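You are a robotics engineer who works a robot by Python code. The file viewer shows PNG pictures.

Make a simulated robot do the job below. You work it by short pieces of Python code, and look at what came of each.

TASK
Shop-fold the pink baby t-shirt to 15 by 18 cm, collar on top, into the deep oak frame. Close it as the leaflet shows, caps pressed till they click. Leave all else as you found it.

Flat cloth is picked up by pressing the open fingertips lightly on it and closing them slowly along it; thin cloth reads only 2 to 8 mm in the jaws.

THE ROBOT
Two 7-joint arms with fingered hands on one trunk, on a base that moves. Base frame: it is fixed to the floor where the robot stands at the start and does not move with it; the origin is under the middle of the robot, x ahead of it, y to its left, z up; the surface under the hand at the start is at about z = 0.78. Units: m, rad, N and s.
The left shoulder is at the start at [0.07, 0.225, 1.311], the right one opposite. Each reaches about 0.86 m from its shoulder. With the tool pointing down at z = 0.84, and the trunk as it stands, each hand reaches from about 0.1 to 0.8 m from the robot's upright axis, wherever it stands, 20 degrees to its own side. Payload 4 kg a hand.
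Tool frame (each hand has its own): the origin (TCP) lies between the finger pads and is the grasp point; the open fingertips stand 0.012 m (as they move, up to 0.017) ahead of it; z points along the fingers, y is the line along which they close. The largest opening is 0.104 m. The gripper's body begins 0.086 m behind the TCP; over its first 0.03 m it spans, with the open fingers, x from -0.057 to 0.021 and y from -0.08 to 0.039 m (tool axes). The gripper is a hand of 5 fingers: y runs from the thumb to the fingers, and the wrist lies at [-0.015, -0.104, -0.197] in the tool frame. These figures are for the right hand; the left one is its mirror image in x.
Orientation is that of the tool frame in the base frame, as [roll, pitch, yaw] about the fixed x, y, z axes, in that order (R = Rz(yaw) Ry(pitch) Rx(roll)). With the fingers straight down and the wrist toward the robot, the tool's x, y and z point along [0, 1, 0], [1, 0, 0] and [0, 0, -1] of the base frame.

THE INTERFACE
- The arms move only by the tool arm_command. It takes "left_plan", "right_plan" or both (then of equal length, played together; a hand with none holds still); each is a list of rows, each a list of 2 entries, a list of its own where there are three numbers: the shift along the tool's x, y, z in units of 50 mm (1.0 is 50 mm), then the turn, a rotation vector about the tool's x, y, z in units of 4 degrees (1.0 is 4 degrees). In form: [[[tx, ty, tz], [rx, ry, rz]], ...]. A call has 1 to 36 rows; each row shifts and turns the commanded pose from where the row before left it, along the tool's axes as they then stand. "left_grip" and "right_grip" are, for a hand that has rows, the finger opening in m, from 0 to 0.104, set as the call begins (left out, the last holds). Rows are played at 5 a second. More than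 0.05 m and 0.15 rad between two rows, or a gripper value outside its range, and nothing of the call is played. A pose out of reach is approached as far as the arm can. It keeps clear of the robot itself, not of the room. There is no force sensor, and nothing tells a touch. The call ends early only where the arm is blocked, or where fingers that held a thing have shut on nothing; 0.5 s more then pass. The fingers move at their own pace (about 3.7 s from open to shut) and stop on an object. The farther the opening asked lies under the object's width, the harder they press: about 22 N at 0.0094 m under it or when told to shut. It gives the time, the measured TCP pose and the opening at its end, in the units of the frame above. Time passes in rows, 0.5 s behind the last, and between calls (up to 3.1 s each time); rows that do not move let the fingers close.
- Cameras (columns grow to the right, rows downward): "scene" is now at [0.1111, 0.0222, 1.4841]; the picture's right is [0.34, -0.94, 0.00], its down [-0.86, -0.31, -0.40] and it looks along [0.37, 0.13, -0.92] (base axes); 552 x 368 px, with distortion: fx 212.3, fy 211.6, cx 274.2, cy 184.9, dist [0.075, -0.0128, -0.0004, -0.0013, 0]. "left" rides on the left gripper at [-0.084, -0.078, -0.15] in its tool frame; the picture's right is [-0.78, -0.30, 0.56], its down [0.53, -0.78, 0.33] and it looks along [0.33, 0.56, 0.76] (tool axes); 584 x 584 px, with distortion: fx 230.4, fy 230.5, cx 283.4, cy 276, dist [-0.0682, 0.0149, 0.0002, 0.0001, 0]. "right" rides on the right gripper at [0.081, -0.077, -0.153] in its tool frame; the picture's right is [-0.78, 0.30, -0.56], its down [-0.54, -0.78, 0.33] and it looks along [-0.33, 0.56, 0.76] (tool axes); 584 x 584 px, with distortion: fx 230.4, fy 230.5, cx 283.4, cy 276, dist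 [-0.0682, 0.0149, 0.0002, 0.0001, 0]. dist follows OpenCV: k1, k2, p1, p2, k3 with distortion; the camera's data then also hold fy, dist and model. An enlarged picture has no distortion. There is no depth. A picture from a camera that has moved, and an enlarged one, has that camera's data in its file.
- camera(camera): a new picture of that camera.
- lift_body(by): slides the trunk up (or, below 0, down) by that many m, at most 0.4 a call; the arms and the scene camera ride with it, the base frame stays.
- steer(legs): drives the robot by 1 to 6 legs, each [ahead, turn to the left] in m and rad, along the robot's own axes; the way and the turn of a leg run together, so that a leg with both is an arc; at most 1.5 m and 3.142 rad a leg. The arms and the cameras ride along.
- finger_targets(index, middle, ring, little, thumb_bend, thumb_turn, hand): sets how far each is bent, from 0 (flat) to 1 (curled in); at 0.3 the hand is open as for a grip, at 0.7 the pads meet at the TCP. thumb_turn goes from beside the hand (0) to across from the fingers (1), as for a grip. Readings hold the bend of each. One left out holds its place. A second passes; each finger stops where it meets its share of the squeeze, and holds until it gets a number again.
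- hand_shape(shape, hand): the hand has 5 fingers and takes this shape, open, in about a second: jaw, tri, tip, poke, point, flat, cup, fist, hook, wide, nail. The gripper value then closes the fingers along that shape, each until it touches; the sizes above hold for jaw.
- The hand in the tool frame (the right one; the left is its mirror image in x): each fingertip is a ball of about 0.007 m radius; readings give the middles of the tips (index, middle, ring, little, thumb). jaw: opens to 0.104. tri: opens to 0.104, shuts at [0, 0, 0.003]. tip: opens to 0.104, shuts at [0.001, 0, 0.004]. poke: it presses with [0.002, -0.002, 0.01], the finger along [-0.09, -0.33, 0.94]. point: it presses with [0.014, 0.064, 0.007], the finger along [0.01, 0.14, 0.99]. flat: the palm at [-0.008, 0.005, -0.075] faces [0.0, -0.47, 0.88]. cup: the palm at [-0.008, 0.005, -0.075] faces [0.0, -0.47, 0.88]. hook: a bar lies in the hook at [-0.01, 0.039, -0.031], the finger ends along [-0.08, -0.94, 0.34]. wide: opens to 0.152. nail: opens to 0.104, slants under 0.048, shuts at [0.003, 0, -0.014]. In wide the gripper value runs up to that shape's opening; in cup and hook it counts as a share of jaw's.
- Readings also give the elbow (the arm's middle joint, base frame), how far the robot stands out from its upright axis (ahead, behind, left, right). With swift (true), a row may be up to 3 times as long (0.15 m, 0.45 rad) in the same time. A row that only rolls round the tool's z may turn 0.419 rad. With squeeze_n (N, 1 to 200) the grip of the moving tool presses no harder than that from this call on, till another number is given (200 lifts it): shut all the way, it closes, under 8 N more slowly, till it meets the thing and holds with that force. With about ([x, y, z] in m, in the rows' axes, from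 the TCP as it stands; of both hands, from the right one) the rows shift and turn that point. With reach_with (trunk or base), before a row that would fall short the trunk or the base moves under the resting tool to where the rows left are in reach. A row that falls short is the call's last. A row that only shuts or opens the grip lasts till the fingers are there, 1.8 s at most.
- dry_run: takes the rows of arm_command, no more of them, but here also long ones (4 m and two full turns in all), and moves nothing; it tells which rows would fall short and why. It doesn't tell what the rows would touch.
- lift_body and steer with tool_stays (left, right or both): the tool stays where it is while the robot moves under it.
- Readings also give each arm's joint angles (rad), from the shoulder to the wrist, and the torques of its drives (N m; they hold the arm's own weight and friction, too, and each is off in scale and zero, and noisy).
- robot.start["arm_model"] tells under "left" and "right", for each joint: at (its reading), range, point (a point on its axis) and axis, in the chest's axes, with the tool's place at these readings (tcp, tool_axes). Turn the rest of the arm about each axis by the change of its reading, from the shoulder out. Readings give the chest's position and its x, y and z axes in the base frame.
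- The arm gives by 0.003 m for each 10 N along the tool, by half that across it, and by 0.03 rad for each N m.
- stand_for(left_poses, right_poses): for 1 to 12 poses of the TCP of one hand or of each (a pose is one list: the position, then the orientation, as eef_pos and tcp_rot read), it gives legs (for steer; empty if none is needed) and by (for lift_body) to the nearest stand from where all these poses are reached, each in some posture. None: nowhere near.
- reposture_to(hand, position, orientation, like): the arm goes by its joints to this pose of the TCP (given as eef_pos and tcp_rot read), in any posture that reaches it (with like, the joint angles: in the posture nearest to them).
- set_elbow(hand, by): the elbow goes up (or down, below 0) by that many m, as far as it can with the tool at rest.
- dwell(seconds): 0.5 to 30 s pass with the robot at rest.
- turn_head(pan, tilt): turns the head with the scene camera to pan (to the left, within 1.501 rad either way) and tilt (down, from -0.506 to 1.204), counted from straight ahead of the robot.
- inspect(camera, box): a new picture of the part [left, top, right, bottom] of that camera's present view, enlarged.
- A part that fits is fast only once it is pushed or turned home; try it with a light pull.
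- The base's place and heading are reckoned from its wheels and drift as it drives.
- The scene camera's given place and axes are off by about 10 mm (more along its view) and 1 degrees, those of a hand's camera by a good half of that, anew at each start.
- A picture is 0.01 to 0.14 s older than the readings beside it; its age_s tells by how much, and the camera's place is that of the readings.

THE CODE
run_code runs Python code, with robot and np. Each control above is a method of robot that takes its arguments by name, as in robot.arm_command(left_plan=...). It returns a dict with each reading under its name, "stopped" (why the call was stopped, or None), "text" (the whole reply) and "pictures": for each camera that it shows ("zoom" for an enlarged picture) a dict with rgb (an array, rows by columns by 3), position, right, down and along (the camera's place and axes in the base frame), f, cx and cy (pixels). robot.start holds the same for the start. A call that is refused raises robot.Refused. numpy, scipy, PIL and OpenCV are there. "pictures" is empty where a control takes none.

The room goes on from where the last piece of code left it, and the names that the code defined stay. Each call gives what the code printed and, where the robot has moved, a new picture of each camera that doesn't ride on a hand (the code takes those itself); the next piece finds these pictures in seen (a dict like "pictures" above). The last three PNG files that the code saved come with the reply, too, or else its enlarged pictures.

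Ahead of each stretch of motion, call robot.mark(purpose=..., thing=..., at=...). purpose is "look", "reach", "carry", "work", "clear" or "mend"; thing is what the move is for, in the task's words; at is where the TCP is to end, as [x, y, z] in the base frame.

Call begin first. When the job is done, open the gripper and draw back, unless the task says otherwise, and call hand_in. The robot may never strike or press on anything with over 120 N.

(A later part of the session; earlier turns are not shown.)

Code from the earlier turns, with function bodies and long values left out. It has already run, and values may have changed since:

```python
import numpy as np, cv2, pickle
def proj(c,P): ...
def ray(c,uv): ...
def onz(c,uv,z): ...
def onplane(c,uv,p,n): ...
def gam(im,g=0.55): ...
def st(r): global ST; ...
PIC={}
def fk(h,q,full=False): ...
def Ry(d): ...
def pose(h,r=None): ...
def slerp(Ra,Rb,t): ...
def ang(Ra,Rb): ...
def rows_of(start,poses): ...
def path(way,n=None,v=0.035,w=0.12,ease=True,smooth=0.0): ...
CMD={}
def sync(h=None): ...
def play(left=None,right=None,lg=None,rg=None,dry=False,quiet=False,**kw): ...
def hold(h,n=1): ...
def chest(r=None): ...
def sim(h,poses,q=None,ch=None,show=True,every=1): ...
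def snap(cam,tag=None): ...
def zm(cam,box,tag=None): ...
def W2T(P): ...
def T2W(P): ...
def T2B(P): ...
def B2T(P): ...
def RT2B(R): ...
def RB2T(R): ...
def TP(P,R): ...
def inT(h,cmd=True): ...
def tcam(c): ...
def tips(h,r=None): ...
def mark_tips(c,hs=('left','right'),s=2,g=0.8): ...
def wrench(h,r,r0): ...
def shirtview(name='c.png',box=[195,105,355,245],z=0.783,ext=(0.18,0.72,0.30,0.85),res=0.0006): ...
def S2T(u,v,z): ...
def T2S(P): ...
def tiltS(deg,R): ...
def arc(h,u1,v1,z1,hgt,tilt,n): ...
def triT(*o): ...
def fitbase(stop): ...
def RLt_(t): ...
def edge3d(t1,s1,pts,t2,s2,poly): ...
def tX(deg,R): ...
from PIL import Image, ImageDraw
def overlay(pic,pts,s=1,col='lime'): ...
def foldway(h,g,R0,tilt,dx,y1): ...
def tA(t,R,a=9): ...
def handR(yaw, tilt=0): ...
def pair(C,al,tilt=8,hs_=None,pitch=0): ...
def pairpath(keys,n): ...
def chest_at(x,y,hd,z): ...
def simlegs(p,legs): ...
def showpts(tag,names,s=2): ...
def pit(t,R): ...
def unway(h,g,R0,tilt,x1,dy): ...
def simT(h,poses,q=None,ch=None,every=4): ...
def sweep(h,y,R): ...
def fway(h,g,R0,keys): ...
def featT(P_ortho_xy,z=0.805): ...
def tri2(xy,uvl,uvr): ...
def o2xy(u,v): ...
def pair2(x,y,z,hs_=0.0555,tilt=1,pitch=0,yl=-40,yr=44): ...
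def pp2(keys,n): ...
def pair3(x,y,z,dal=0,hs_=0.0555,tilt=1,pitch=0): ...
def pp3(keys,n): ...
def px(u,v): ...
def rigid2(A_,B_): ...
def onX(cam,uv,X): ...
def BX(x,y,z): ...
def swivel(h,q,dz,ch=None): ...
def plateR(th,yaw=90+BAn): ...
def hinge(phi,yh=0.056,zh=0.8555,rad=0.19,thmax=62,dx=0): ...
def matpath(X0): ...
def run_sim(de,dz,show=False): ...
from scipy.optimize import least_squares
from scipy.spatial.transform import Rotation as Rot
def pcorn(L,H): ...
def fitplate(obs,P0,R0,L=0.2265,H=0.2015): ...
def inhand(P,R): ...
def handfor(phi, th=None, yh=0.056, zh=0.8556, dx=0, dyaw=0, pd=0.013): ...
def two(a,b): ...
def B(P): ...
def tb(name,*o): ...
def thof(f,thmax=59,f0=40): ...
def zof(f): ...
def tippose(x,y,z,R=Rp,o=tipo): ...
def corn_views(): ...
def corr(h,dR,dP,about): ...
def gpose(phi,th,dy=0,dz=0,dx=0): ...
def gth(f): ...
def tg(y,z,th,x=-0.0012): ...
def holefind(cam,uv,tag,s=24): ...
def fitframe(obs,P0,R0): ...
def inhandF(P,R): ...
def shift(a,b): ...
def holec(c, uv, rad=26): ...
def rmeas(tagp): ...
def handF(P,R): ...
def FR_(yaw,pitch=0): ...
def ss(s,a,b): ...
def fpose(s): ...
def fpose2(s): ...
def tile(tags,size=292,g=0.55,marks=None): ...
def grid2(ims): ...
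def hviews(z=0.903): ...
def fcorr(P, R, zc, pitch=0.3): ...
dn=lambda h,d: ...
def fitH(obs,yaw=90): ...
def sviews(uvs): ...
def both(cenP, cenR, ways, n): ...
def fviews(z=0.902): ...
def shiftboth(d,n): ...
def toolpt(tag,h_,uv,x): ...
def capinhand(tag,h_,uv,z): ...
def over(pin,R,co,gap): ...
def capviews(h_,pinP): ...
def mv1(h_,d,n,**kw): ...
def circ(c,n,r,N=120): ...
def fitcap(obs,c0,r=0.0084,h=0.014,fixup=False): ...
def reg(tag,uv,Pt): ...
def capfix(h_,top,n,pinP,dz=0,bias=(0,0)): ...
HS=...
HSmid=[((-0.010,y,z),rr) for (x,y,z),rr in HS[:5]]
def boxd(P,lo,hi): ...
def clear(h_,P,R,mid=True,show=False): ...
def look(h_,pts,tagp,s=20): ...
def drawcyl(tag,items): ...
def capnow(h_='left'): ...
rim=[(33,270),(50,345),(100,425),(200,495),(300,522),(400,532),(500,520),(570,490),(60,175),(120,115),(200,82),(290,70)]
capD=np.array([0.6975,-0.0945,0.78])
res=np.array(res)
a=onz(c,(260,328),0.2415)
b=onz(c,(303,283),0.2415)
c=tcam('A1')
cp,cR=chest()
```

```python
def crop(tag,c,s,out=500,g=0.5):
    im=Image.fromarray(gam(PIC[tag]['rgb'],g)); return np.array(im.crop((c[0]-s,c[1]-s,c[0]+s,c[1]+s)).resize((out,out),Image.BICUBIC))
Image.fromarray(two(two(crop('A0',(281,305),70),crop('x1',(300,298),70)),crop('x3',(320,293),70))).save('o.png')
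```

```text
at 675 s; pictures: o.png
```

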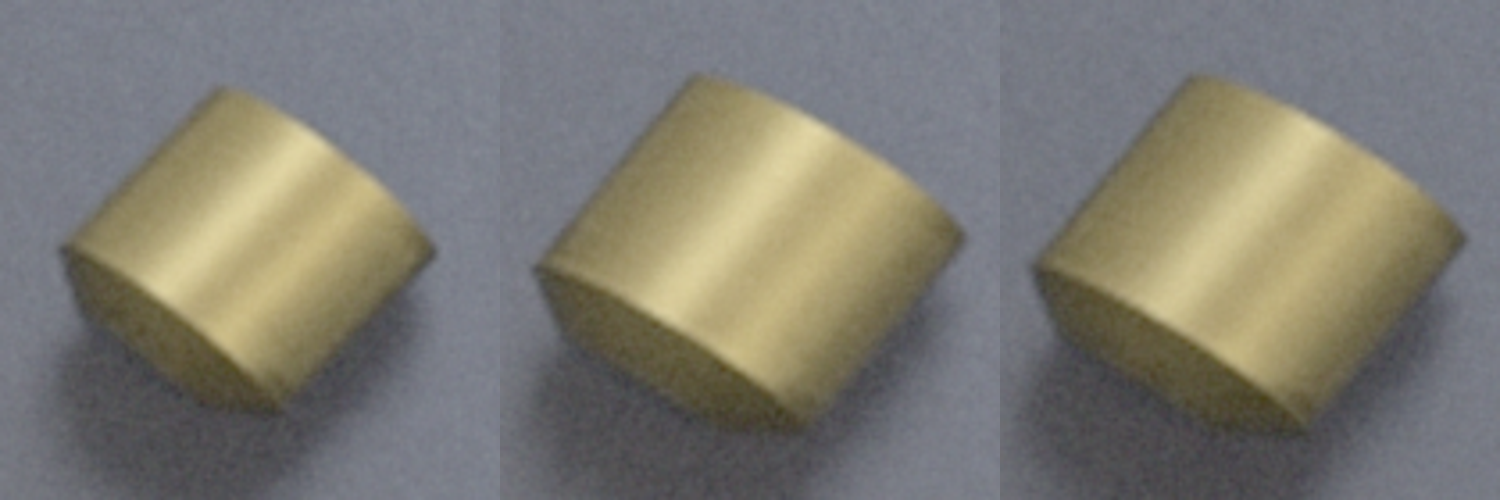

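```python
capA=np.array([0.111,0.153,0.2425])
RA=handR(111,0)@Ry(25)
print(RA.round(2), (capA+RA@np.array([-0.015,-0.104,-0.197])).round(3),(capA+RA@np.array([0.085,-0.085,-0.165])).round(3))
PA=capA-RA@np.array([0.001,0,0.004])
way=[CMD['right'],TP(np.array([0.09,0.05,0.92]),handR(111,0)),TP(np.array([0.09,0.08,0.5]),handR(111,0)),TP(PA+[0,0,0.05],RA),TP(PA,RA)]
r=play(right=path(way,n=30),dry=True)
print(r['text'] if isinstance(r,dict) else r)
```

```text
[[-0.85 -0.36 -0.39]
 [-0.32  0.93 -0.15]
 [ 0.42  0.   -0.91]] [0.239 0.091 0.415] [0.135 0.071 0.428]
right hand would fall short: row 7, 8, 9, 23, 24, 25, 26, 27, 28, 29, 30 (row 7: joint 4 at its end (1 is at the shoulder); short by 0.011 m and 0.017 rad; no clear posture reaches the last pose from here; with reach_with the robot looks for a place from which the rows are in reach)
right fingertips at the last pose, as now bent (base frame): [[0.095, 0.189, 0.245], [0.109, 0.194, 0.238], [0.16, 0.183, 0.285], [0.171, 0.188, 0.286], [0.126, 0.145, 0.242]]
right hand would fall short: row 7, 8, 9, 23, 24, 25, 26, 27, 28, 29, 30 (row 7: joint 4 at its end (1 is at the shoulder); short by 0.011 m and 0.017 rad; no clear posture reaches the last pose from here; with reach_with the robot looks for a place from which the rows are in reach)
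right fingertips at the last pose, as now bent (base frame): [[0.095, 0.189, 0.245], [0.109, 0.194, 0.238], [0.16, 0.183, 0.285], [0.171, 0.188, 0.286], [0.126, 0.145, 0.242]]
at 675 s; pictures: scene
```

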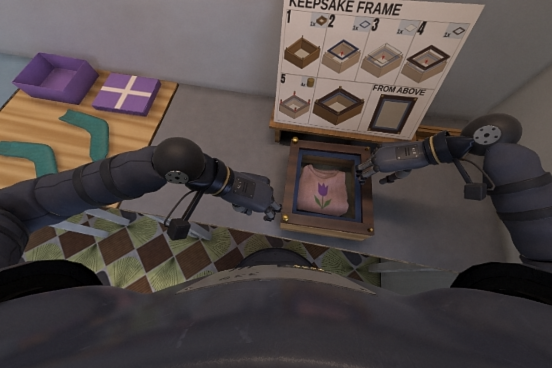

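```python
def pose6(h):
    return [float(v) for v in h[0]]+[float(v) for v in Rot.from_matrix(h[1]).as_euler('xyz')]
print(CMD['right'][0],ST['right_eef_pos'])
def B2Wp(h): return h
for R_,nm in ((handR(111,0),'down'),(RA,'lean25')):
  for z in (0.5,0.4,0.33,0.29,0.27,0.2465):
    r=robot.stand_for(right_poses=[pose6(TP(np.array([0.111,0.153,z]),R_))])
    print(nm,z,r['text'][:200].replace('\n',' | '))
```

```text
[0.3745 0.1184 0.9158] [0.3745, 0.1184, 0.9158]
down 0.5 legs: [] | by: -0.1
down 0.4 legs: [] | by: -0.2
down 0.33 legs: [] | by: -0.3
down 0.29 legs: [] | by: -0.3
down 0.27 legs: [[0.0, -1.571], [-0.15, 0.0], [0.0, 1.571]] | by: -0.4
down 0.2465 legs: [[0.0, -1.107], [-0.1677, 0.0], [0.0, 1.107]] | by: -0.4
lean25 0.5 legs: [] | by: -0.2
lean25 0.4 legs: [] | by: -0.3
lean25 0.33 legs: [] | by: -0.3
lean25 0.29 legs: [] | by: -0.4
lean25 0.27 legs: [[0.0, -1.571], [-0.15, 0.0], [0.0, 1.571]] | by: -0.4
lean25 0.2465 legs: [[0.0, -0.464], [-0.1677, 0.0], [0.0, 0.464]] | by: -0.5
at 675 s; pictures: scene
```

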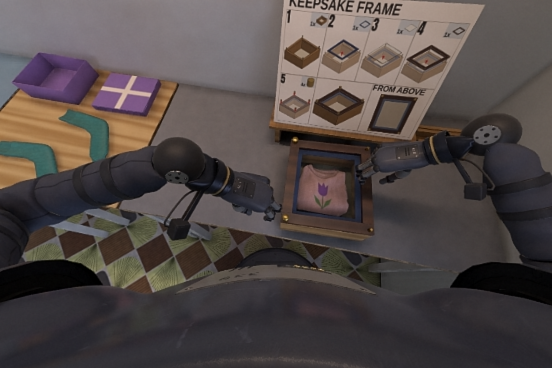

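```python
def okp(P,R_,h_='right'):
    r=robot.stand_for(**{h_+'_poses':[pose6(TP(np.array(P),R_))]}); t=r['text']
    return ('legs: []' in t), t
def zmin(xy,R_,lo=0.2,hi=0.36,n=6,h_='right'):
    if not okp([*xy,hi],R_,h_)[0]: return None
    for i in range(n):
        m=(lo+hi)/2
        if okp([*xy,m],R_,h_)[0]: hi=m
        else: lo=m
    return hi
import time
t0=time.time()
for nm,R_ in (('down',handR(111,0)),('lean25',RA),('lean45',handR(111,0)@Ry(45)),('lean-25',handR(111,0)@Ry(-25)),('tilt-30',handR(111,-30)),('tilt30',handR(111,30))):
    z=zmin((0.111,0.153),R_); print(nm,z,round(time.time()-t0,1))
```

```text
down 0.2775 1.1
lean25 0.28 2.2
lean45 0.28250000000000003 3.2
lean-25 0.28 4.2
tilt-30 0.28750000000000003 5.1
tilt30 0.29000000000000004 6.1
at 675 s; pictures: scene
```

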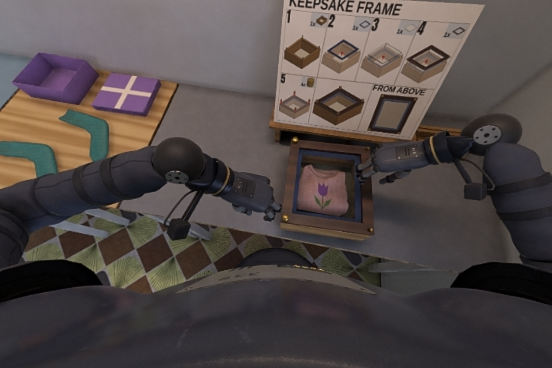

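```python
def uncrop(p,c,off=0,s=70,out=500): return (c[0]-s+(p[0]-off+0.5)*2*s/out-0.5, c[1]-s+(p[1]+0.5)*2*s/out-0.5)
O={'A0':[uncrop(p,(281,305)) for p in [(222,85),(438,250),(60,248),(282,410)]],
   'x1':[uncrop(p,(300,298),500) for p in [(700,73),(967,235),(533,268),(808,428)]],
   'x3':[uncrop(p,(320,293),1000) for p in [(1197,73),(1467,238),(1030,265),(1308,428)]]}
for t,pp in O.items():
    c=tcam(t); d=[ray(c,p) for p in pp]; d=[x[1] if isinstance(x,tuple) else x for x in d]; d=[x/np.linalg.norm(x) for x in d]
    a1=np.arccos(d[0]@d[1]); a2=np.arccos(d[2]@d[3]); m=sum(d)/4; m/=np.linalg.norm(m)
    D=0.0168/((a1+a2)/2); print(t,a1,a2,D,(c['position']+m*D).round(4),'len',(np.arccos(d[0]@d[2])+np.arccos(d[1]@d[3]))/2*D)
# emergency button seen by both hand cameras
zm('right',[70,172,106,208],'E1'); zm('left',[550,326,584,370],'E2')
Image.fromarray(two(gam(PIC['E1']['rgb'],0.6),gam(PIC['E2']['rgb'],0.6))).save('o.png')
```

```text
A0 0.01864588688489408 0.01889648621661722 0.8949887080699062 [0.1113 0.1546 0.2471] len 0.014898234386266675
x1 0.020210803188377015 0.02065294120764599 0.8222447672531463 [0.1119 0.1535 0.2463] len 0.014974045417529898
x3 0.020396678979399195 0.020837057548934237 0.8148667287746777 [0.1109 0.1559 0.2532] len 0.014630012611883039
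at 675 s; pictures: o.png
```

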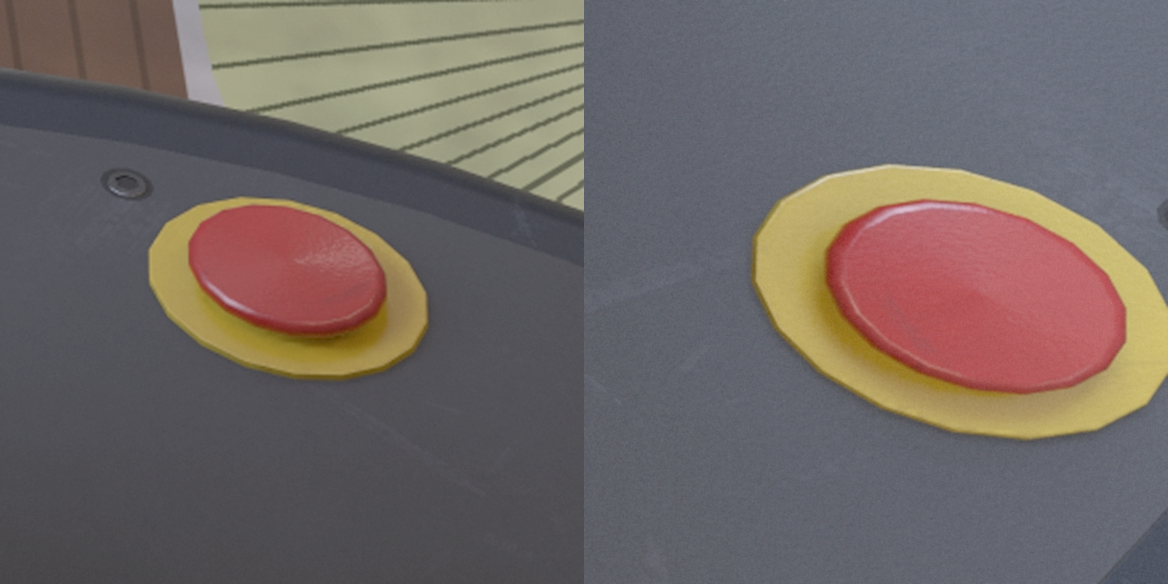

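```python
print(triT(('E1',1,(288,288)),('E2',1,(381,301))))
for z in (0.2465,0.255,0.26,0.265,0.27,0.28):
    way=[CMD['right'],TP(np.array([0.16,0.0,0.92]),handR(111,0)),TP(np.array([0.14,0.08,0.5]),handR(111,0)),TP(np.array([0.111,0.154,z]),handR(111,0))]
    r=play(right=path(way,n=30),dry=True,quiet=True) 
```

```text
(array([-0.1463,  0.4513,  0.2575]), [0.0004, 0.0004])
right hand would fall short: row 23, 24, 25, 26, 27, 28, 29, 30 (row 23: the arm is stretched; short by 0.027 m and 0.0 rad; no clear posture reaches the last pose from here; with reach_with the robot looks for a place from which the rows are in reach)
right fingertips at the last pose, as now bent (base frame): [[0.094, 0.188, 0.242], [0.11, 0.195, 0.242], [0.139, 0.174, 0.302], [0.149, 0.178, 0.308], [0.125, 0.145, 0.243]]
right hand would fall short: row 23, 24, 25, 26, 27, 28, 29, 30 (row 23: the arm is stretched; short by 0.02 m and 0.0 rad; no clear posture reaches the last pose from here; with reach_with the robot looks for a place from which the rows are in reach)
right fingertips at the last pose, as now bent (base frame): [[0.094, 0.189, 0.25], [0.109, 0.195, 0.25], [0.139, 0.174, 0.31], [0.149, 0.178, 0.316], [0.125, 0.145, 0.251]]
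right hand would fall short: row 23, 24, 25, 26, 27, 28, 29, 30 (row 23: the arm is stretched; short by 0.015 m and 0.0 rad; no clear posture reaches the last pose from here; it does with the base -0.2 m ahead and 0.0 to the left and the trunk moved by -0.3; with reach_with the robot looks for a place from which the rows are in reach)
right fingertips at the last pose, as now bent (base frame): [[0.093, 0.189, 0.256], [0.109, 0.196, 0.256], [0.138, 0.174, 0.316], [0.149, 0.178, 0.322], [0.125, 0.145, 0.257]]
right hand would fall short: row 23, 24, 25, 26, 27, 28, 29, 30 (row 23: the arm is stretched; short by 0.011 m and 0.0 rad; no clear posture reaches the last pose from here; it does with the base -0.2 m ahead and 0.0 to the left and the trunk moved by -0.3; with reach_with the robot looks for a place from which the rows are in reach)
right fingertips at the last pose, as now bent (base frame): [[0.093, 0.188, 0.261], [0.108, 0.195, 0.261], [0.138, 0.173, 0.321], [0.148, 0.177, 0.327], [0.124, 0.145, 0.262]]
right hand would fall short: row 23, 24, 25, 26, 27, 28, 29, 30 (row 23: the arm is stretched; short by 0.008 m and 0.0 rad; no clear posture reaches the last pose from here; it does with the base -0.2 m ahead and 0.0 to the left and the trunk moved by -0.3; with reach_with the robot looks for a place from which the rows are in reach)
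right fingertips at the last pose, as now bent (base frame): [[0.093, 0.188, 0.266], [0.109, 0.195, 0.266], [0.138, 0.173, 0.326], [0.148, 0.177, 0.332], [0.124, 0.145, 0.267]]
right hand would fall short: row 24, 25, 26, 27, 28, 29, 30 (row 24: the arm is stretched; short by 0.032 m and 0.0 rad; the last pose is in reach with the trunk moved by -0.25 m; with reach_with the robot looks for a place from which the rows are in reach)
right fingertips at the last pose, as now bent (base frame): [[0.093, 0.188, 0.275], [0.109, 0.194, 0.275], [0.138, 0.173, 0.335], [0.148, 0.177, 0.341], [0.124, 0.144, 0.276]]
at 675 s; pictures: scene
```

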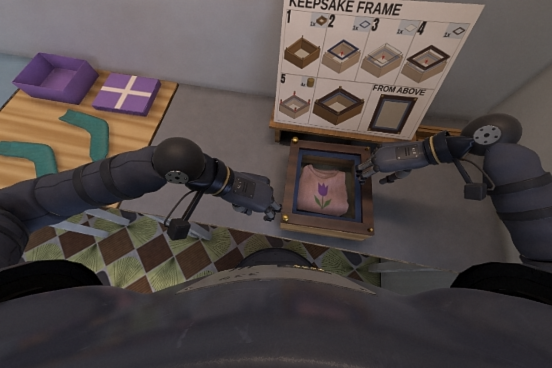

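```python
print('white foot',onz(tcam('R0'),(45,105),0.02).round(2))
c=tcam('L0')
for uv in [(430,78),(500,30),(440,60)]:
    print(uv,onplane(c,uv,np.array([0,-0.28,0]),np.array([0,1.,0])).round(3))
print('table leg L',onz(c,(478,505),0.0).round(2),' R',onz(c,(348,262),0).round(2))
wayR=[CMD['right'],TP(np.array([0.24,-0.03,0.915]),handR(90,0)),TP(np.array([0.105,-0.01,0.85]),handR(88,0)),TP(np.array([0.095,0.04,0.70]),handR(90,0)),TP(np.array([0.095,0.10,0.58]),handR(92,0))]
pr=path(wayR,n=22,smooth=0.3); qs=simT('right',pr,every=2)
wayL=[CMD['left'],TP(np.array([0.12,0.47,0.92]),handR(-75,0)),TP(np.array([0.07,0.53,0.82]),handR(-60,0))]
pl=path(wayL,n=22,smooth=0.3); ql=simT('left',pl,every=4)
r=play(left=pl,right=pr,dry=True)
```

```text
white foot [-0.67  0.82  0.02]
(430, 78) [-0.283 -0.28   0.59 ]
(500, 30) [-0.476 -0.28   0.57 ]
(440, 60) [-0.315 -0.28   0.617]
table leg L [0.26 0.76 0.  ]  R [ 0.25 -0.25  0.  ]
r 0 e0.000 [-0.15  0.81  0.05  2.07  1.44 -1.46 -1.07] elb [ 0.102 -0.175  1.052] wr [ 0.376 -0.04   1.108]
r 2 e0.000 [-0.41  0.84  0.25  2.16  1.49 -1.43 -1.14] elb [ 0.05  -0.194  1.073] wr [ 0.334 -0.073  1.109]
r 4 e0.000 [-0.67  0.77  0.45  2.24  1.49 -1.43 -1.24] elb [-0.011 -0.192  1.088] wr [ 0.284 -0.096  1.103]
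r 6 e0.000 [-0.84  0.66  0.49  2.28  1.43 -1.39 -1.34] elb [-0.064 -0.174  1.096] wr [ 0.237 -0.098  1.08 ]
r 8 e0.000 [-0.89  0.58  0.41  2.25  1.34 -1.31 -1.44] elb [-0.089 -0.156  1.095] wr [ 0.21  -0.09   1.041]
r 10 e0.000 [-0.89  0.52  0.3   2.17  1.25 -1.24 -1.52] elb [-0.1   -0.14   1.086] wr [ 0.191 -0.078  0.998]
r 12 e0.000 [-0.98  0.46  0.29  2.12  1.23 -1.17 -1.65] elb [-0.127 -0.128  1.101] wr [ 0.153 -0.084  0.975]
r 14 e0.000 [-0.99  0.4   0.22  2.03  1.19 -1.09 -1.76] elb [-0.141 -0.109  1.098] wr [ 0.122 -0.073  0.936]
r 16 e0.000 [-0.9   0.34  0.11  1.86  1.13 -1.02 -1.84] elb [-0.133 -0.088  1.072] wr [ 0.112 -0.054  0.884]
r 18 e0.000 [-0.78  0.28  0.02  1.66  1.1  -0.95 -1.93] elb [-0.113 -0.064  1.039] wr [ 0.112 -0.029  0.828]
r 20 e0.000 [-0.67  0.23 -0.03  1.47  1.09 -0.9  -2.01] elb [-0.092 -0.042  1.015] wr [ 0.113 -0.007  0.784]
r 21 e0.000 [-0.65  0.22 -0.04  1.44  1.09 -0.89 -2.02] elb [-0.088 -0.038  1.011] wr [ 0.114 -0.004  0.777]
l 0 e0.000 [ 0.58  0.81 -1.12  2.41  1.11 -1.16 -0.35] elb [0.096 0.752 1.082] wr [0.222 0.474 1.14 ]
l 4 e0.006 [ 0.45  1.   -1.09  2.49  1.07 -1.04 -0.37] elb [0.042 0.787 1.111] wr [0.187 0.513 1.128]
l 8 e0.015 [ 0.28  1.21 -1.08  2.49  1.03 -0.82 -0.44] elb [-0.009  0.812  1.154] wr [0.154 0.553 1.1  ]
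l 12 e0.011 [ 0.14  1.4  -1.15  2.49  0.86 -0.55 -0.37] elb [-0.039  0.827  1.208] wr [0.107 0.585 1.078]
l 16 e0.000 [-0.02  1.51 -1.19  2.46  0.47 -0.36 -0.06] elb [-0.052  0.831  1.241] wr [0.063 0.607 1.059]
l 20 e0.000 [-0.2   1.5  -1.15  2.34 -0.03 -0.23  0.41] elb [-0.059  0.829  1.237] wr [0.033 0.627 1.02 ]
l 21 e0.000 [-0.21  1.5  -1.14  2.33 -0.07 -0.22  0.45] elb [-0.059  0.829  1.236] wr [0.031 0.628 1.017]
left hand would fall short: row 6, 7, 9 (row 6: joint 4 at its end (1 is at the shoulder); short by 0.014 m and 0.017 rad; another posture of the arm reaches the last pose; with reach_with the robot looks for a place from which the rows are in reach)
left fingertips at the last pose, as now bent (base frame): [[0.044, 0.517, 0.817], [0.058, 0.527, 0.816], [0.055, 0.559, 0.876], [0.064, 0.566, 0.882], [0.026, 0.557, 0.818]]
right fingertips at the last pose, as now bent (base frame): [[0.089, 0.139, 0.576], [0.106, 0.14, 0.576], [0.127, 0.11, 0.636], [0.138, 0.11, 0.642], [0.104, 0.087, 0.577]]
at 675 s; pictures: scene
```

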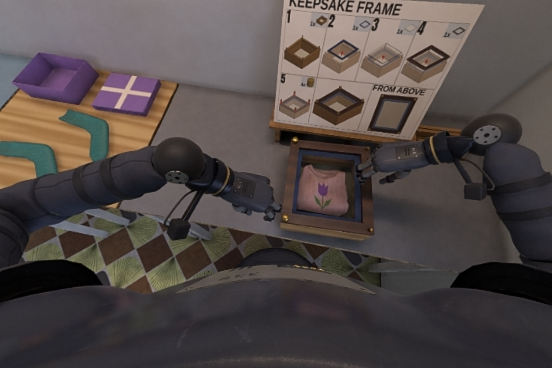

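```python
def toT(h): return B2T(h[0]),RB2T(h[1])
def spheres(h_,P,R,mid=True):
    S=HS+(HSmid if mid else [((-0.010,0.039,-0.073),0.012),((-0.010,0.028,-0.033),0.012),((-0.010,0.003,-0.033),0.011)])
    Q=np.array([s[0] for s in S])*([1,1,1] if h_=='right' else [-1,1,1]); return P+Q@R.T,np.array([s[1] for s in S])
def ctab(h_,P,R):
    Q,rr=spheres(h_,P,R); return (boxd(Q,[0.197,-0.32,0.68],[0.74,1.5,0.78])-rr).min()
wayR=[CMD['right'],TP(np.array([0.24,-0.02,0.92]),handR(90,0)),TP(np.array([0.10,0.0,0.86]),handR(88,0)),TP(np.array([0.085,0.04,0.72]),handR(90,0)),TP(np.array([0.09,0.11,0.58]),handR(92,0))]
pr=path(wayR,n=22,smooth=0.2)
wayL=[CMD['left'],TP(np.array([0.17,0.46,0.865]),handR(-75,0)),TP(np.array([0.07,0.53,0.835]),handR(-65,0))]
pl=path(wayL,n=22,smooth=0.2)
print([ (round(ctab('right',*toT(h)),3),round(clear('right',*toT(h)),3)) for h in pr])
print([ (round(ctab('left',*toT(h)),3),round(clear('left',*toT(h)),3)) for h in pl])
ql=simT('left',pl,every=7)
r=play(left=pl,right=pr,dry=True)
```

```text
[(np.float64(0.124), np.float64(0.03)), (np.float64(0.125), np.float64(0.031)), (np.float64(0.126), np.float64(0.031)), (np.float64(0.125), np.float64(0.033)), (np.float64(0.119), np.float64(0.03)), (np.float64(0.11), np.float64(0.025)), (np.float64(0.095), np.float64(0.016)), (np.float64(0.082), np.float64(0.02)), (np.float64(0.069), np.float64(0.027)), (np.float64(0.058), np.float64(0.031)), (np.float64(0.052), np.float64(0.039)), (np.float64(0.051), np.float64(0.042)), (np.float64(0.051), np.float64(0.051)), (np.float64(0.042), np.float64(0.061)), (np.float64(0.045), np.float64(0.072)), (np.float64(0.051), np.float64(0.081)), (np.float64(0.051), np.float64(0.082)), (np.float64(0.049), np.float64(0.083)), (np.float64(0.049), np.float64(0.086)), (np.float64(0.045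), np.float64(0.084)), (np.float64(0.042), np.float64(0.083)), (np.float64(0.041), np.float64(0.083))]
[(np.float64(0.152), np.float64(0.069)), (np.float64(0.146), np.float64(0.068)), (np.float64(0.138), np.float64(0.069)), (np.float64(0.131), np.float64(0.073)), (np.float64(0.123), np.float64(0.078)), (np.float64(0.115), np.float64(0.083)), (np.float64(0.108), np.float64(0.088)), (np.float64(0.102), np.float64(0.094)), (np.float64(0.098), np.float64(0.101)), (np.float64(0.094), np.float64(0.108)), (np.float64(0.091), np.float64(0.117)), (np.float64(0.087), np.float64(0.126)), (np.float64(0.083), np.float64(0.135)), (np.float64(0.08), np.float64(0.145)), (np.float64(0.08), np.float64(0.155)), (np.float64(0.081), np.float64(0.166)), (np.float64(0.086), np.float64(0.177)), (np.float64(0.092), np.float64(0.188)), (np.float64(0.099), np.float64(0.2)), (np.float64(0.106), np.float64(0.212)), (np.float64(0.11), np.float64(0.219)), (np.float64(0.112), np.float64(0.222))]
l 0 e0.000 [ 0.58  0.8  -1.13  2.4   1.11 -1.15 -0.36] elb [0.096 0.752 1.081] wr [0.224 0.474 1.138]
l 7 e0.000 [ 0.35  1.09 -1.13  2.43  0.99 -0.89 -0.41] elb [0.014 0.798 1.125] wr [0.175 0.535 1.09 ]
l 14 e0.000 [ 0.12  1.36 -1.16  2.41  0.82 -0.53 -0.37] elb [-0.039  0.823  1.194] wr [0.11  0.59  1.052]
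l 21 e0.000 [-0.16  1.54 -1.16  2.36  0.27 -0.21  0.08] elb [-0.055  0.831  1.25 ] wr [0.039 0.631 1.032]
every row is in reach
left fingertips at the last pose, as now bent (base frame): [[0.042, 0.517, 0.831], [0.057, 0.526, 0.83], [0.057, 0.558, 0.891], [0.066, 0.564, 0.897], [0.028, 0.558, 0.832]]
right fingertips at the last pose, as now bent (base frame): [[0.083, 0.148, 0.575], [0.1, 0.149, 0.575], [0.121, 0.119, 0.635], [0.132, 0.12, 0.641], [0.099, 0.097, 0.576]]
at 675 s; pictures: scene
```

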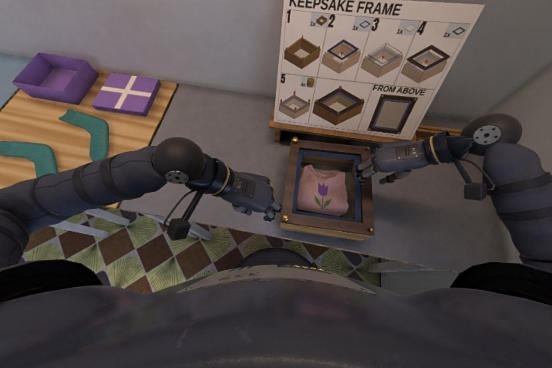

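```python
wayR=[CMD['right'],TP(np.array([0.24,-0.03,0.93]),handR(90,0)),TP(np.array([0.10,0.0,0.865]),handR(88,0)),TP(np.array([0.085,0.04,0.72]),handR(90,0)),TP(np.array([0.09,0.11,0.58]),handR(92,0))]
pr=path(wayR,n=22,smooth=0.15)
print(min(ctab('right',*toT(h)) for h in pr),min(clear('right',*toT(h)) for h in pr))
d=play(left=pl,right=pr,dry=True,quiet=True)
if 'every row is in reach' in d['text']:
    robot.mark(purpose='mend',thing='fetch the fallen cap from the base',at=[float(v) for v in T2W(np.array([0.09,0.11,0.58]))])
    r=play(left=pl,right=pr,rg=0.05)
    print(B2T(np.array(r['right_elbow'])),B2T(np.array(r['left_elbow'])),r['right_joint angles'])
    snap('right','R1'); snap('left','L1')
    Image.fromarray(two(gam(PIC['R1']['rgb'],0.6),gam(PIC['L1']['rgb'],0.6))).save('o.png')
```

```text
0.04137958993765346 0.03085323599678747
every row is in reach
left fingertips at the last pose, as now bent (base frame): [[0.042, 0.517, 0.831], [0.057, 0.526, 0.83], [0.057, 0.558, 0.891], [0.066, 0.564, 0.897], [0.028, 0.558, 0.832]]
right fingertips at the last pose, as now bent (base frame): [[0.083, 0.148, 0.576], [0.1, 0.149, 0.576], [0.121, 0.12, 0.636], [0.132, 0.12, 0.642], [0.099, 0.097, 0.577]]
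left at [0.0393 0.5394 0.8351] err [-0.1931 -0.076   0.1   ] rot [-0.02 -0.01 -0.27] grip 0.0258
right at [0.0956 0.1234 0.5797] err [-0.0894  0.6278 -0.3   ] rot [-0.2  -0.02 -0.16] grip 0.0496
[-0.0884 -0.0409  1.013 ] [-0.0558  0.8315  1.25  ] [-0.654, 0.234, -0.091, 1.443, 1.084, -0.843, -1.99]
at 680 s; pictures: scene, o.png
```

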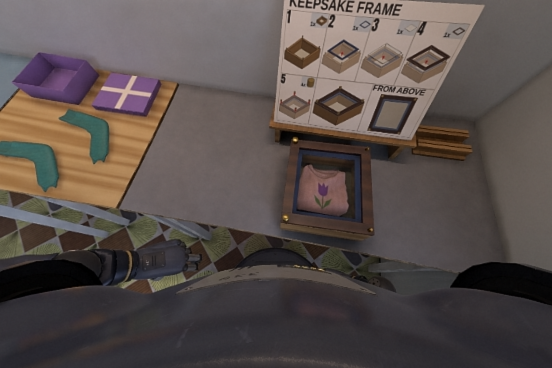

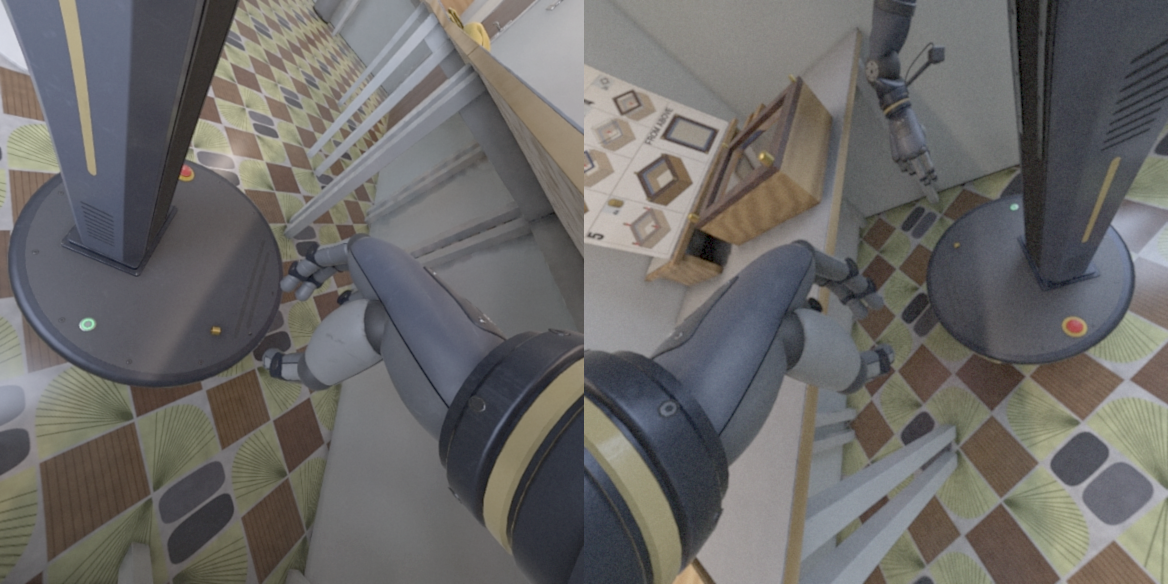

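```python
zm('right',[201,315,231,345],'A3'); zm('left',[358,230,388,260],'A4')
Image.fromarray(two(gam(PIC['A3']['rgb'],0.6),gam(PIC['A4']['rgb'],0.6))).save('o.png')
```

```text
at 680 s; pictures: o.png
```

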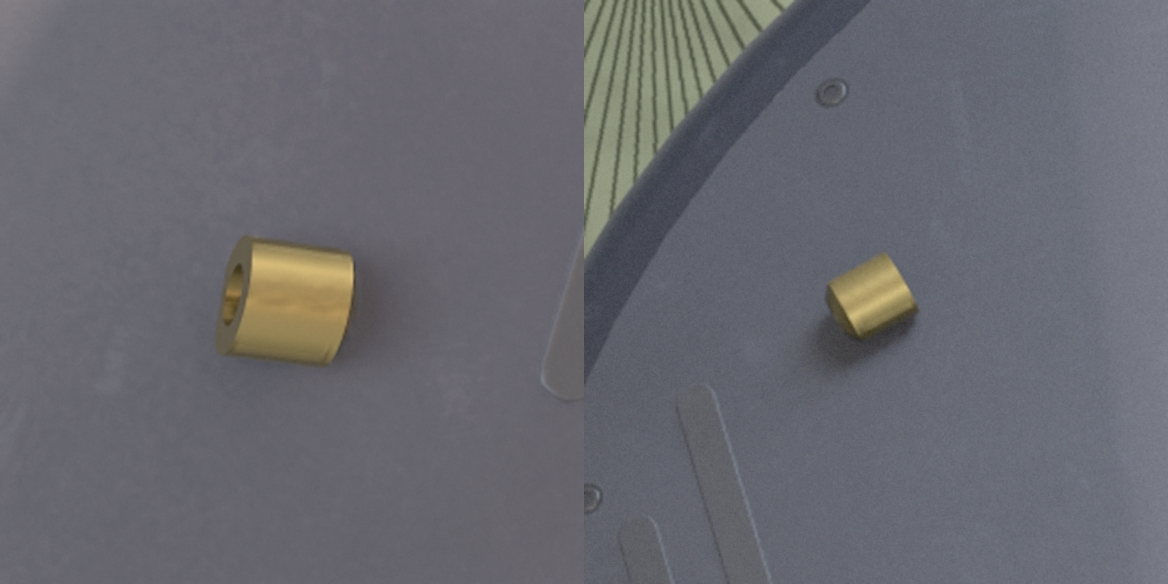

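```python
print(triT(('A3',1,(286,302)),('A4',1,(290,297))))
print(triT(('A3',1,(286,302)),('A0',1,(281,305)),('x1',1,(300,298))))
c=tcam('A3')
for z in (0.25,0.2585,0.27):
    a=onz(c,(234,295),z); b=onz(c,(338,309),z); print(z,a.round(4),b.round(4),np.linalg.norm(b-a).round(4),np.degrees(np.arctan2(*(b-a)[[1,0]])).round(1))
def ang(c,p,q):
    d=[ray(c,x) for x in (p,q)]; d=[x[1] if isinstance(x,tuple) else x for x in d]; d=[x/np.linalg.norm(x) for x in d]; return np.arccos(d[0]@d[1]),(d[0]+d[1])/np.linalg.norm(d[0]+d[1])
a_,m=ang(c,(246,236),(222,354)); print(c['position'],c['position']+m*0.0168/a_)
```

```text
(array([0.1118, 0.1612, 0.2652]), [0.0, 0.0])
(array([0.1119, 0.1603, 0.2672]), [0.0007, 0.001, 0.0015])
0.25 [0.1079 0.1626 0.25  ] [0.1227 0.1683 0.25  ] 0.0159 21.0
0.2585 [0.1061 0.1603 0.2585] [0.1207 0.1659 0.2585] 0.0156 21.0
0.27 [0.1037 0.1572 0.27  ] [0.118  0.1626 0.27  ] 0.0152 21.0
[0.008  0.0321 0.7327] [0.1058 0.16   0.2598]
at 680 s; pictures: none, as the robot has not moved
```

```python
robot.mark(purpose='mend',thing='fetch the fallen cap from the base',at=[float(v) for v in T2W(np.array([0.09,0.11,0.34]))])
print(ST['right_fingertips'],ST['right_bend'])
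r=robot.hand_shape(shape='tip',hand='right'); st(r); print(r['right_fingertips'],r['right_bend'],r['right_gripper_width'])
r=robot.lift_body(by=-0.24); st(r); sync(); print(r['stopped'],inT('right')[0],inT('left')[0],r['chest position'])
snap('right','R2'); snap('left','L2')
Image.fromarray(two(gam(PIC['R2']['rgb'],0.6),gam(PIC['L2']['rgb'],0.6))).save('o.png')
```

```text
[[0.0089, 0.0321, 0.0046], [-0.0079, 0.0322, 0.0034], [-0.026, -0.0075, -0.056], [-0.035, -0.0078, -0.0613], [0.0004, -0.0328, 0.0031]] [0.51, 0.51, 0.95, 0.96, 0.52, 1.0]
[[0.0003, 0.0572, 0.0027], [-0.0085, -0.0027, -0.0446], [-0.026, -0.0075, -0.056], [-0.035, -0.0078, -0.0613], [-0.0001, -0.0597, 0.002]] [0.3, 0.91, 0.95, 0.96, 0.33, 0.99] 0.099
None [0.0893 0.1106 0.3408] [0.0695 0.5303 0.5955] [-0.0401, 0.2745, 1.0404]
at 684 s; pictures: scene, o.png
```

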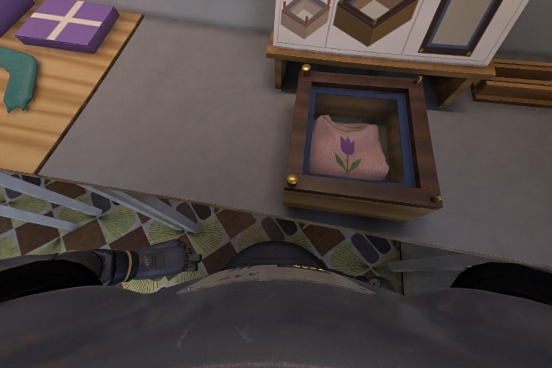

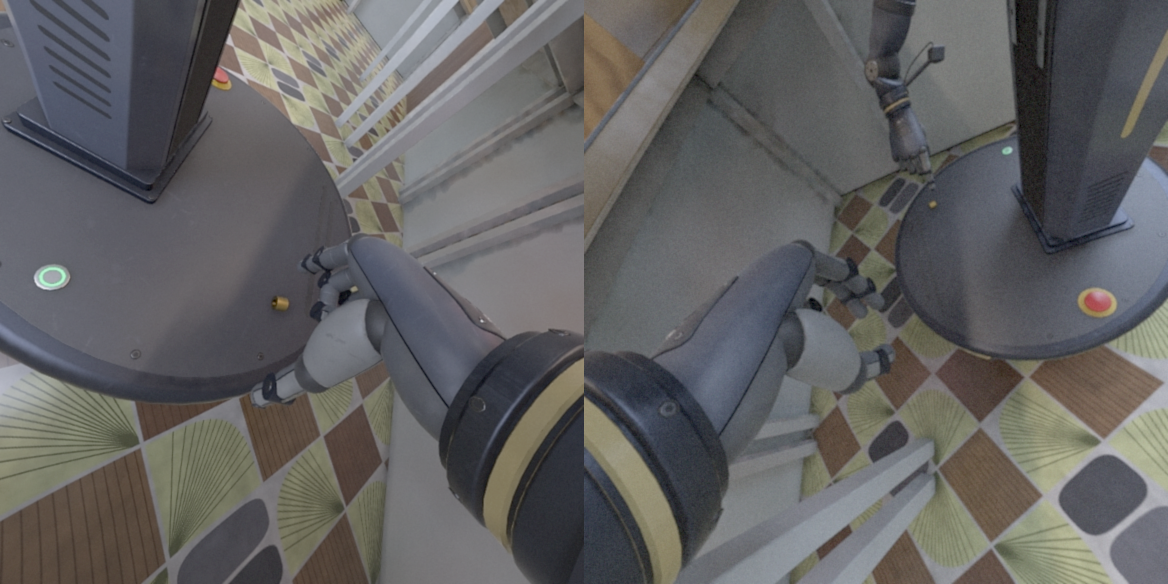

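```python
zm('right',[260,283,300,323],'A5'); zm('left',[334,190,364,220],'A6')
Image.fromarray(two(gam(PIC['A5']['rgb'],0.6),gam(PIC['A6']['rgb'],0.6))).save('o.png')
for lean in (0,25,35):
    RA=handR(111,0)@Ry(lean)
    PA=np.array([0.112,0.161,0.262])-RA@np.array([0.0005,0,0.004])
    pr=path([CMD['right'],TP(PA+[0,0,0.04],RA)],n=8)+path([TP(PA+[0,0,0.04],RA),TP(PA,RA)],n=20,ease=False)
    print(lean,PA); d=play(right=pr,dry=True)
```

```text
Traceback (most recent call last):
  File "code354", line 6, in <module>
    pr=path([CMD['right'],TP(PA+[0,0,0.04],RA)],n=8)+path([TP(PA+[0,0,0.04],RA),TP(PA,RA)],n=20,ease=False)
       ~~~~^^^^^^^^^^^^^^^^^^^^^^^^^^^^^^^^^^^^^^^^^
TypeError: ang() missing 1 required positional argument: 'q'
at 684 s; pictures: o.png
```

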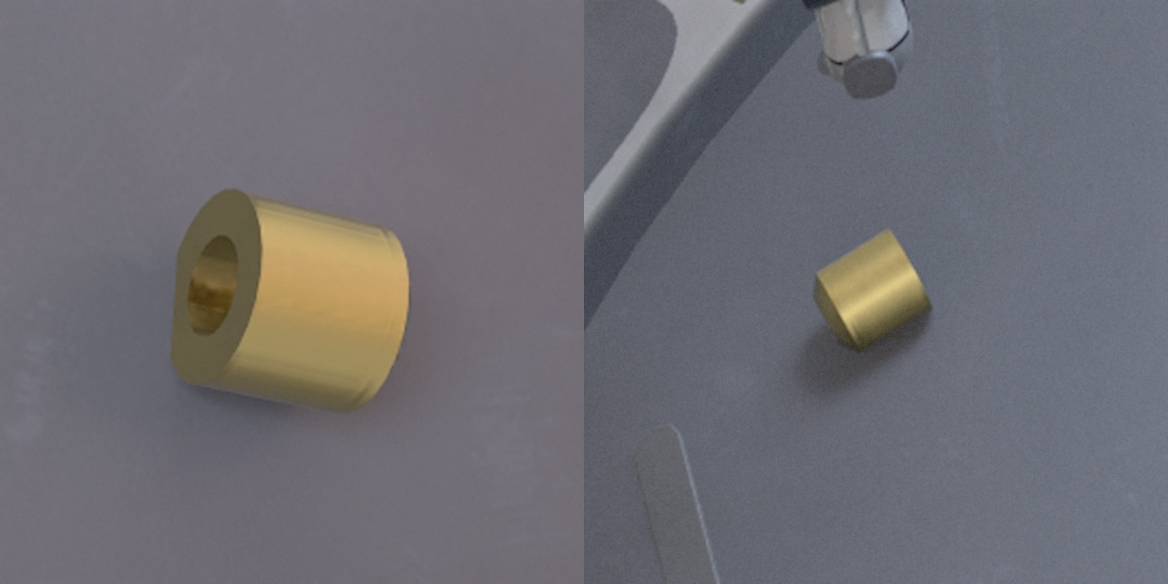

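```python
def ang(A_,B_):
    assert np.shape(A_)==(3,3) and np.shape(B_)==(3,3)
    return np.linalg.norm(Rot.from_matrix(np.array(A_).T@np.array(B_)).as_rotvec())
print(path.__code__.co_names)
chk=path(wayR,n=22,smooth=0.15); print('same path as before:',max(np.abs(a_[0]-b_[0]).max() for a_,b_ in zip(chk,pr)))
print(triT(('A5',1,(213,285)),('A3',1,(234,295))))
print(triT(('A5',1,(213,285)),('A6',1,(911-584,269))))
print(triT(('A5',1,(291,303)),('A6',1,(290,291))))
cc=tcam('A5'); print(cc['position'])
pts=[(232,189),(255,210),(262,245),(255,295),(238,345),(215,377),(195,385),(176,372),(190,228),(210,200)]
def fA(x):
    n=np.array([np.cos(x[3]),np.sin(x[3]),0]); U=np.array([proj(cc,q) for q in circ(x[:3],n,0.0084,360)])
    return [np.min(np.linalg.norm(U-uv,axis=1)) for uv in pts]
s_=least_squares(fA,[0.105,0.158,0.26,0.36],x_scale=[1e-3]*3+[0.05]); print(s_.x,np.degrees(s_.x[3]),np.abs(s_.fun).max())
```

```text
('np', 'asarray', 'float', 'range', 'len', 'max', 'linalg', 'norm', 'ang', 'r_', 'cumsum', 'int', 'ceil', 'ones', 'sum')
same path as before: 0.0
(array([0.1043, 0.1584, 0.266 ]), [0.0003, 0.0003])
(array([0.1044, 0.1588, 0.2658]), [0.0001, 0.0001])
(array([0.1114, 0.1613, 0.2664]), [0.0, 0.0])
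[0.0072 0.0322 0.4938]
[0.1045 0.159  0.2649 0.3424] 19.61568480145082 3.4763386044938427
at 684 s; pictures: none, as the robot has not moved
```

```python
capA=np.array([0.1114,0.1613,0.266])
for lean in (0,25,35):
    RA=handR(110.5,0)@Ry(lean)
    PA=capA-RA@np.array([0.0005,0,0.004])
    pr=path([CMD['right'],TP(PA+[0,0,0.02],RA)],n=10)+path([TP(PA+[0,0,0.02],RA),TP(PA,RA)],n=20,ease=False)
    print(lean,PA); d=play(right=pr,dry=True,quiet=True)
```

```text
0 [0.1119 0.1615 0.27  ]
every row is in reach
right fingertips at the last pose, as now bent (base frame): [[0.088, 0.229, 0.267], [0.123, 0.177, 0.316], [0.139, 0.181, 0.325], [0.149, 0.185, 0.331], [0.139, 0.122, 0.268]]
25 [0.1134 0.1621 0.2694]
every row is in reach
right fingertips at the last pose, as now bent (base frame): [[0.089, 0.229, 0.267], [0.142, 0.185, 0.308], [0.159, 0.191, 0.309], [0.171, 0.195, 0.31], [0.14, 0.123, 0.268]]
35 [0.1139 0.1622 0.269 ]
right hand would fall short: row 25, 28 (row 25: joint 4 at its end (1 is at the shoulder); short by 0.003 m and 0.0 rad; no clear posture reaches the last pose from here; it does with the base -0.2 m ahead and 0.0 to the left and the trunk moved by -0.3; with reach_with the robot looks for a place from which the rows are in reach)
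right fingertips at the last pose, as now bent (base frame): [[0.09, 0.229, 0.267], [0.148, 0.189, 0.302], [0.166, 0.194, 0.3], [0.178, 0.198, 0.298], [0.141, 0.123, 0.267]]
at 684 s; pictures: scene
```

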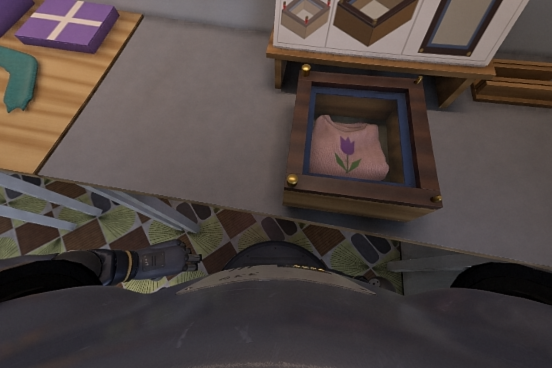

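```python
RA=handR(110.5,0)@Ry(25)
PA=capA+[0,0,0.001]-RA@np.array([0.0003,0,0.004])
pr=path([CMD['right'],TP(PA+[0,0,0.016],RA)],n=11)
qs=simT('right',pr+[TP(PA,RA)],every=11)
robot.mark(purpose='mend',thing='pick up the fallen cap',at=[float(v) for v in T2W(PA)])
r=play(right=pr,rg=0.032,squeeze_n=6); r0=r
print(r['right_fingertips'],r['right_joint angles'],r['chest position'],inT('right',False)[0],PA)
zm('right',[250,280,350,380],'A7'); zm('left',[329,180,369,220],'A8')
Image.fromarray(two(gam(PIC['A7']['rgb'],0.6),gam(PIC['A8']['rgb'],0.6))).save('o.png')
```

```text
r 0 e0.000 [-0.64  0.23 -0.1   1.44  1.06 -0.86 -1.96] elb [-0.084 -0.041  0.77 ] wr [0.114 0.011 0.536]
r 11 e0.000 [-0.01  0.09 -0.33  0.63  0.88 -1.14 -1.91] elb [0.094 0.042 0.711] wr [0.241 0.098 0.443]
right at [0.1152 0.1769 0.2863] err [ 0.8489  0.3279 -0.1984] rot [0.41 0.05 0.24] grip 0.0322
[[0.0002, 0.0234, 0.0035], [-0.0085, -0.0036, -0.0471], [-0.0249, -0.0069, -0.0541], [-0.0368, -0.0082, -0.0629], [-0.0006, -0.0246, 0.0029]] [-0.068, 0.145, -0.396, 0.794, 0.925, -1.18, -1.817] [-0.0401, 0.2747, 1.0395] [0.1141 0.1622 0.2863] [0.1132 0.162  0.2705]
at 687 s; pictures: scene, o.png
```

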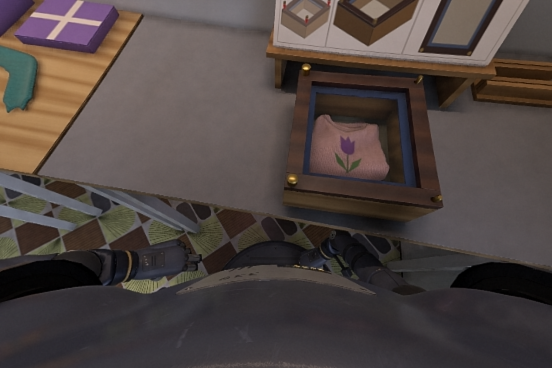

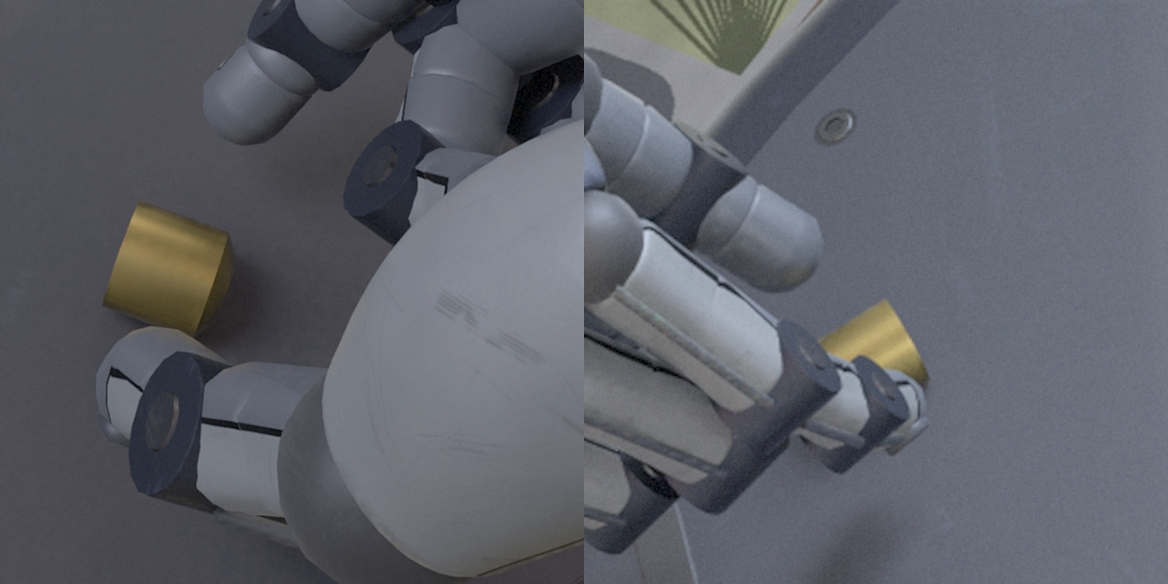

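```python
cc=tcam('A7')
print(onz(cc,(167,269),0.266),onz(cc,(122,254),0.266),onz(cc,(212.5,283.5),0.266))
print(triT(('A7',1,(167,269)),('A5',1,(291,303)),('A3',1,(286,302))))
tp=np.array([B2T(t) for t in tips('right')]); print(tp[[0,4]].round(4),[proj(cc,t).round(0) for t in tp[[0,4]]])
a_=onz(cc,(122,254),0.266); b_=onz(cc,(212.5,283.5),0.266); print(np.degrees(np.arctan2(*(b_-a_)[[1,0]])))
a_=onz(cc,(140,203),0.266); b_=onz(cc,(228,234),0.266); print(np.degrees(np.arctan2(*(b_-a_)[[1,0]])))
a_=onz(cc,(104,305),0.266); b_=onz(cc,(197,333),0.266); print(np.degrees(np.arctan2(*(b_-a_)[[1,0]])))
```

```text
[0.11   0.1605 0.266 ] [0.1033 0.1576 0.266 ] [0.1168 0.1635 0.266 ]
(array([0.1106, 0.1598, 0.2689]), [0.0005, 0.0002, 0.0006])
[[0.1043 0.1836 0.2834]
 [0.1222 0.139  0.2832]] [array([250.,  98.]), array([157., 399.])]
23.513162380306994
22.076719110208654
24.827321037222593
at 687 s; pictures: none, as the robot has not moved
```

```python
RA=handR(111.5,0)@Ry(25); PA=np.array([0.1105,0.1611,0.2705])
pr=path([CMD['right'],TP(PA+[0,0,0.009],RA),TP(PA,RA)],n=6)
d=play(right=pr,dry=True,quiet=True)
r=play(right=pr); print(r['stopped'],wrench('right',r,r0).round(1))
tp=np.array([B2T(t) for t in tips('right')]); print(tp[[0,4]].round(4))
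zm('right',[250,280,350,380],'A9'); zm('left',[329,180,369,220],'A10')
Image.fromarray(two(gam(PIC['A9']['rgb'],0.6),gam(PIC['A10']['rgb'],0.6))).save('o.png')
```

```text
right hand would fall short: row 4 (row 4: the arm would meet the robot's body; short by 0.004 m and 0.0 rad; no clear posture reaches the last pose from here; it does with the base -0.2 m ahead and 0.0 to the left and the trunk moved by -0.15; with reach_with the robot looks for a place from which the rows are in reach)
right fingertips at the last pose, as now bent (base frame): [[0.1, 0.196, 0.266], [0.139, 0.185, 0.309], [0.156, 0.19, 0.309], [0.169, 0.195, 0.31], [0.122, 0.154, 0.267]]
right at [0.1118 0.1755 0.2775] err [0.1002 0.0483 7.    ] rot [ 0.27  0.11 -0.14] grip 0.0322
None [-0.3 -0.5  1.2]
[[0.1005 0.1823 0.2745]
 [0.1189 0.138  0.2745]]
at 688 s; pictures: scene, o.png
```

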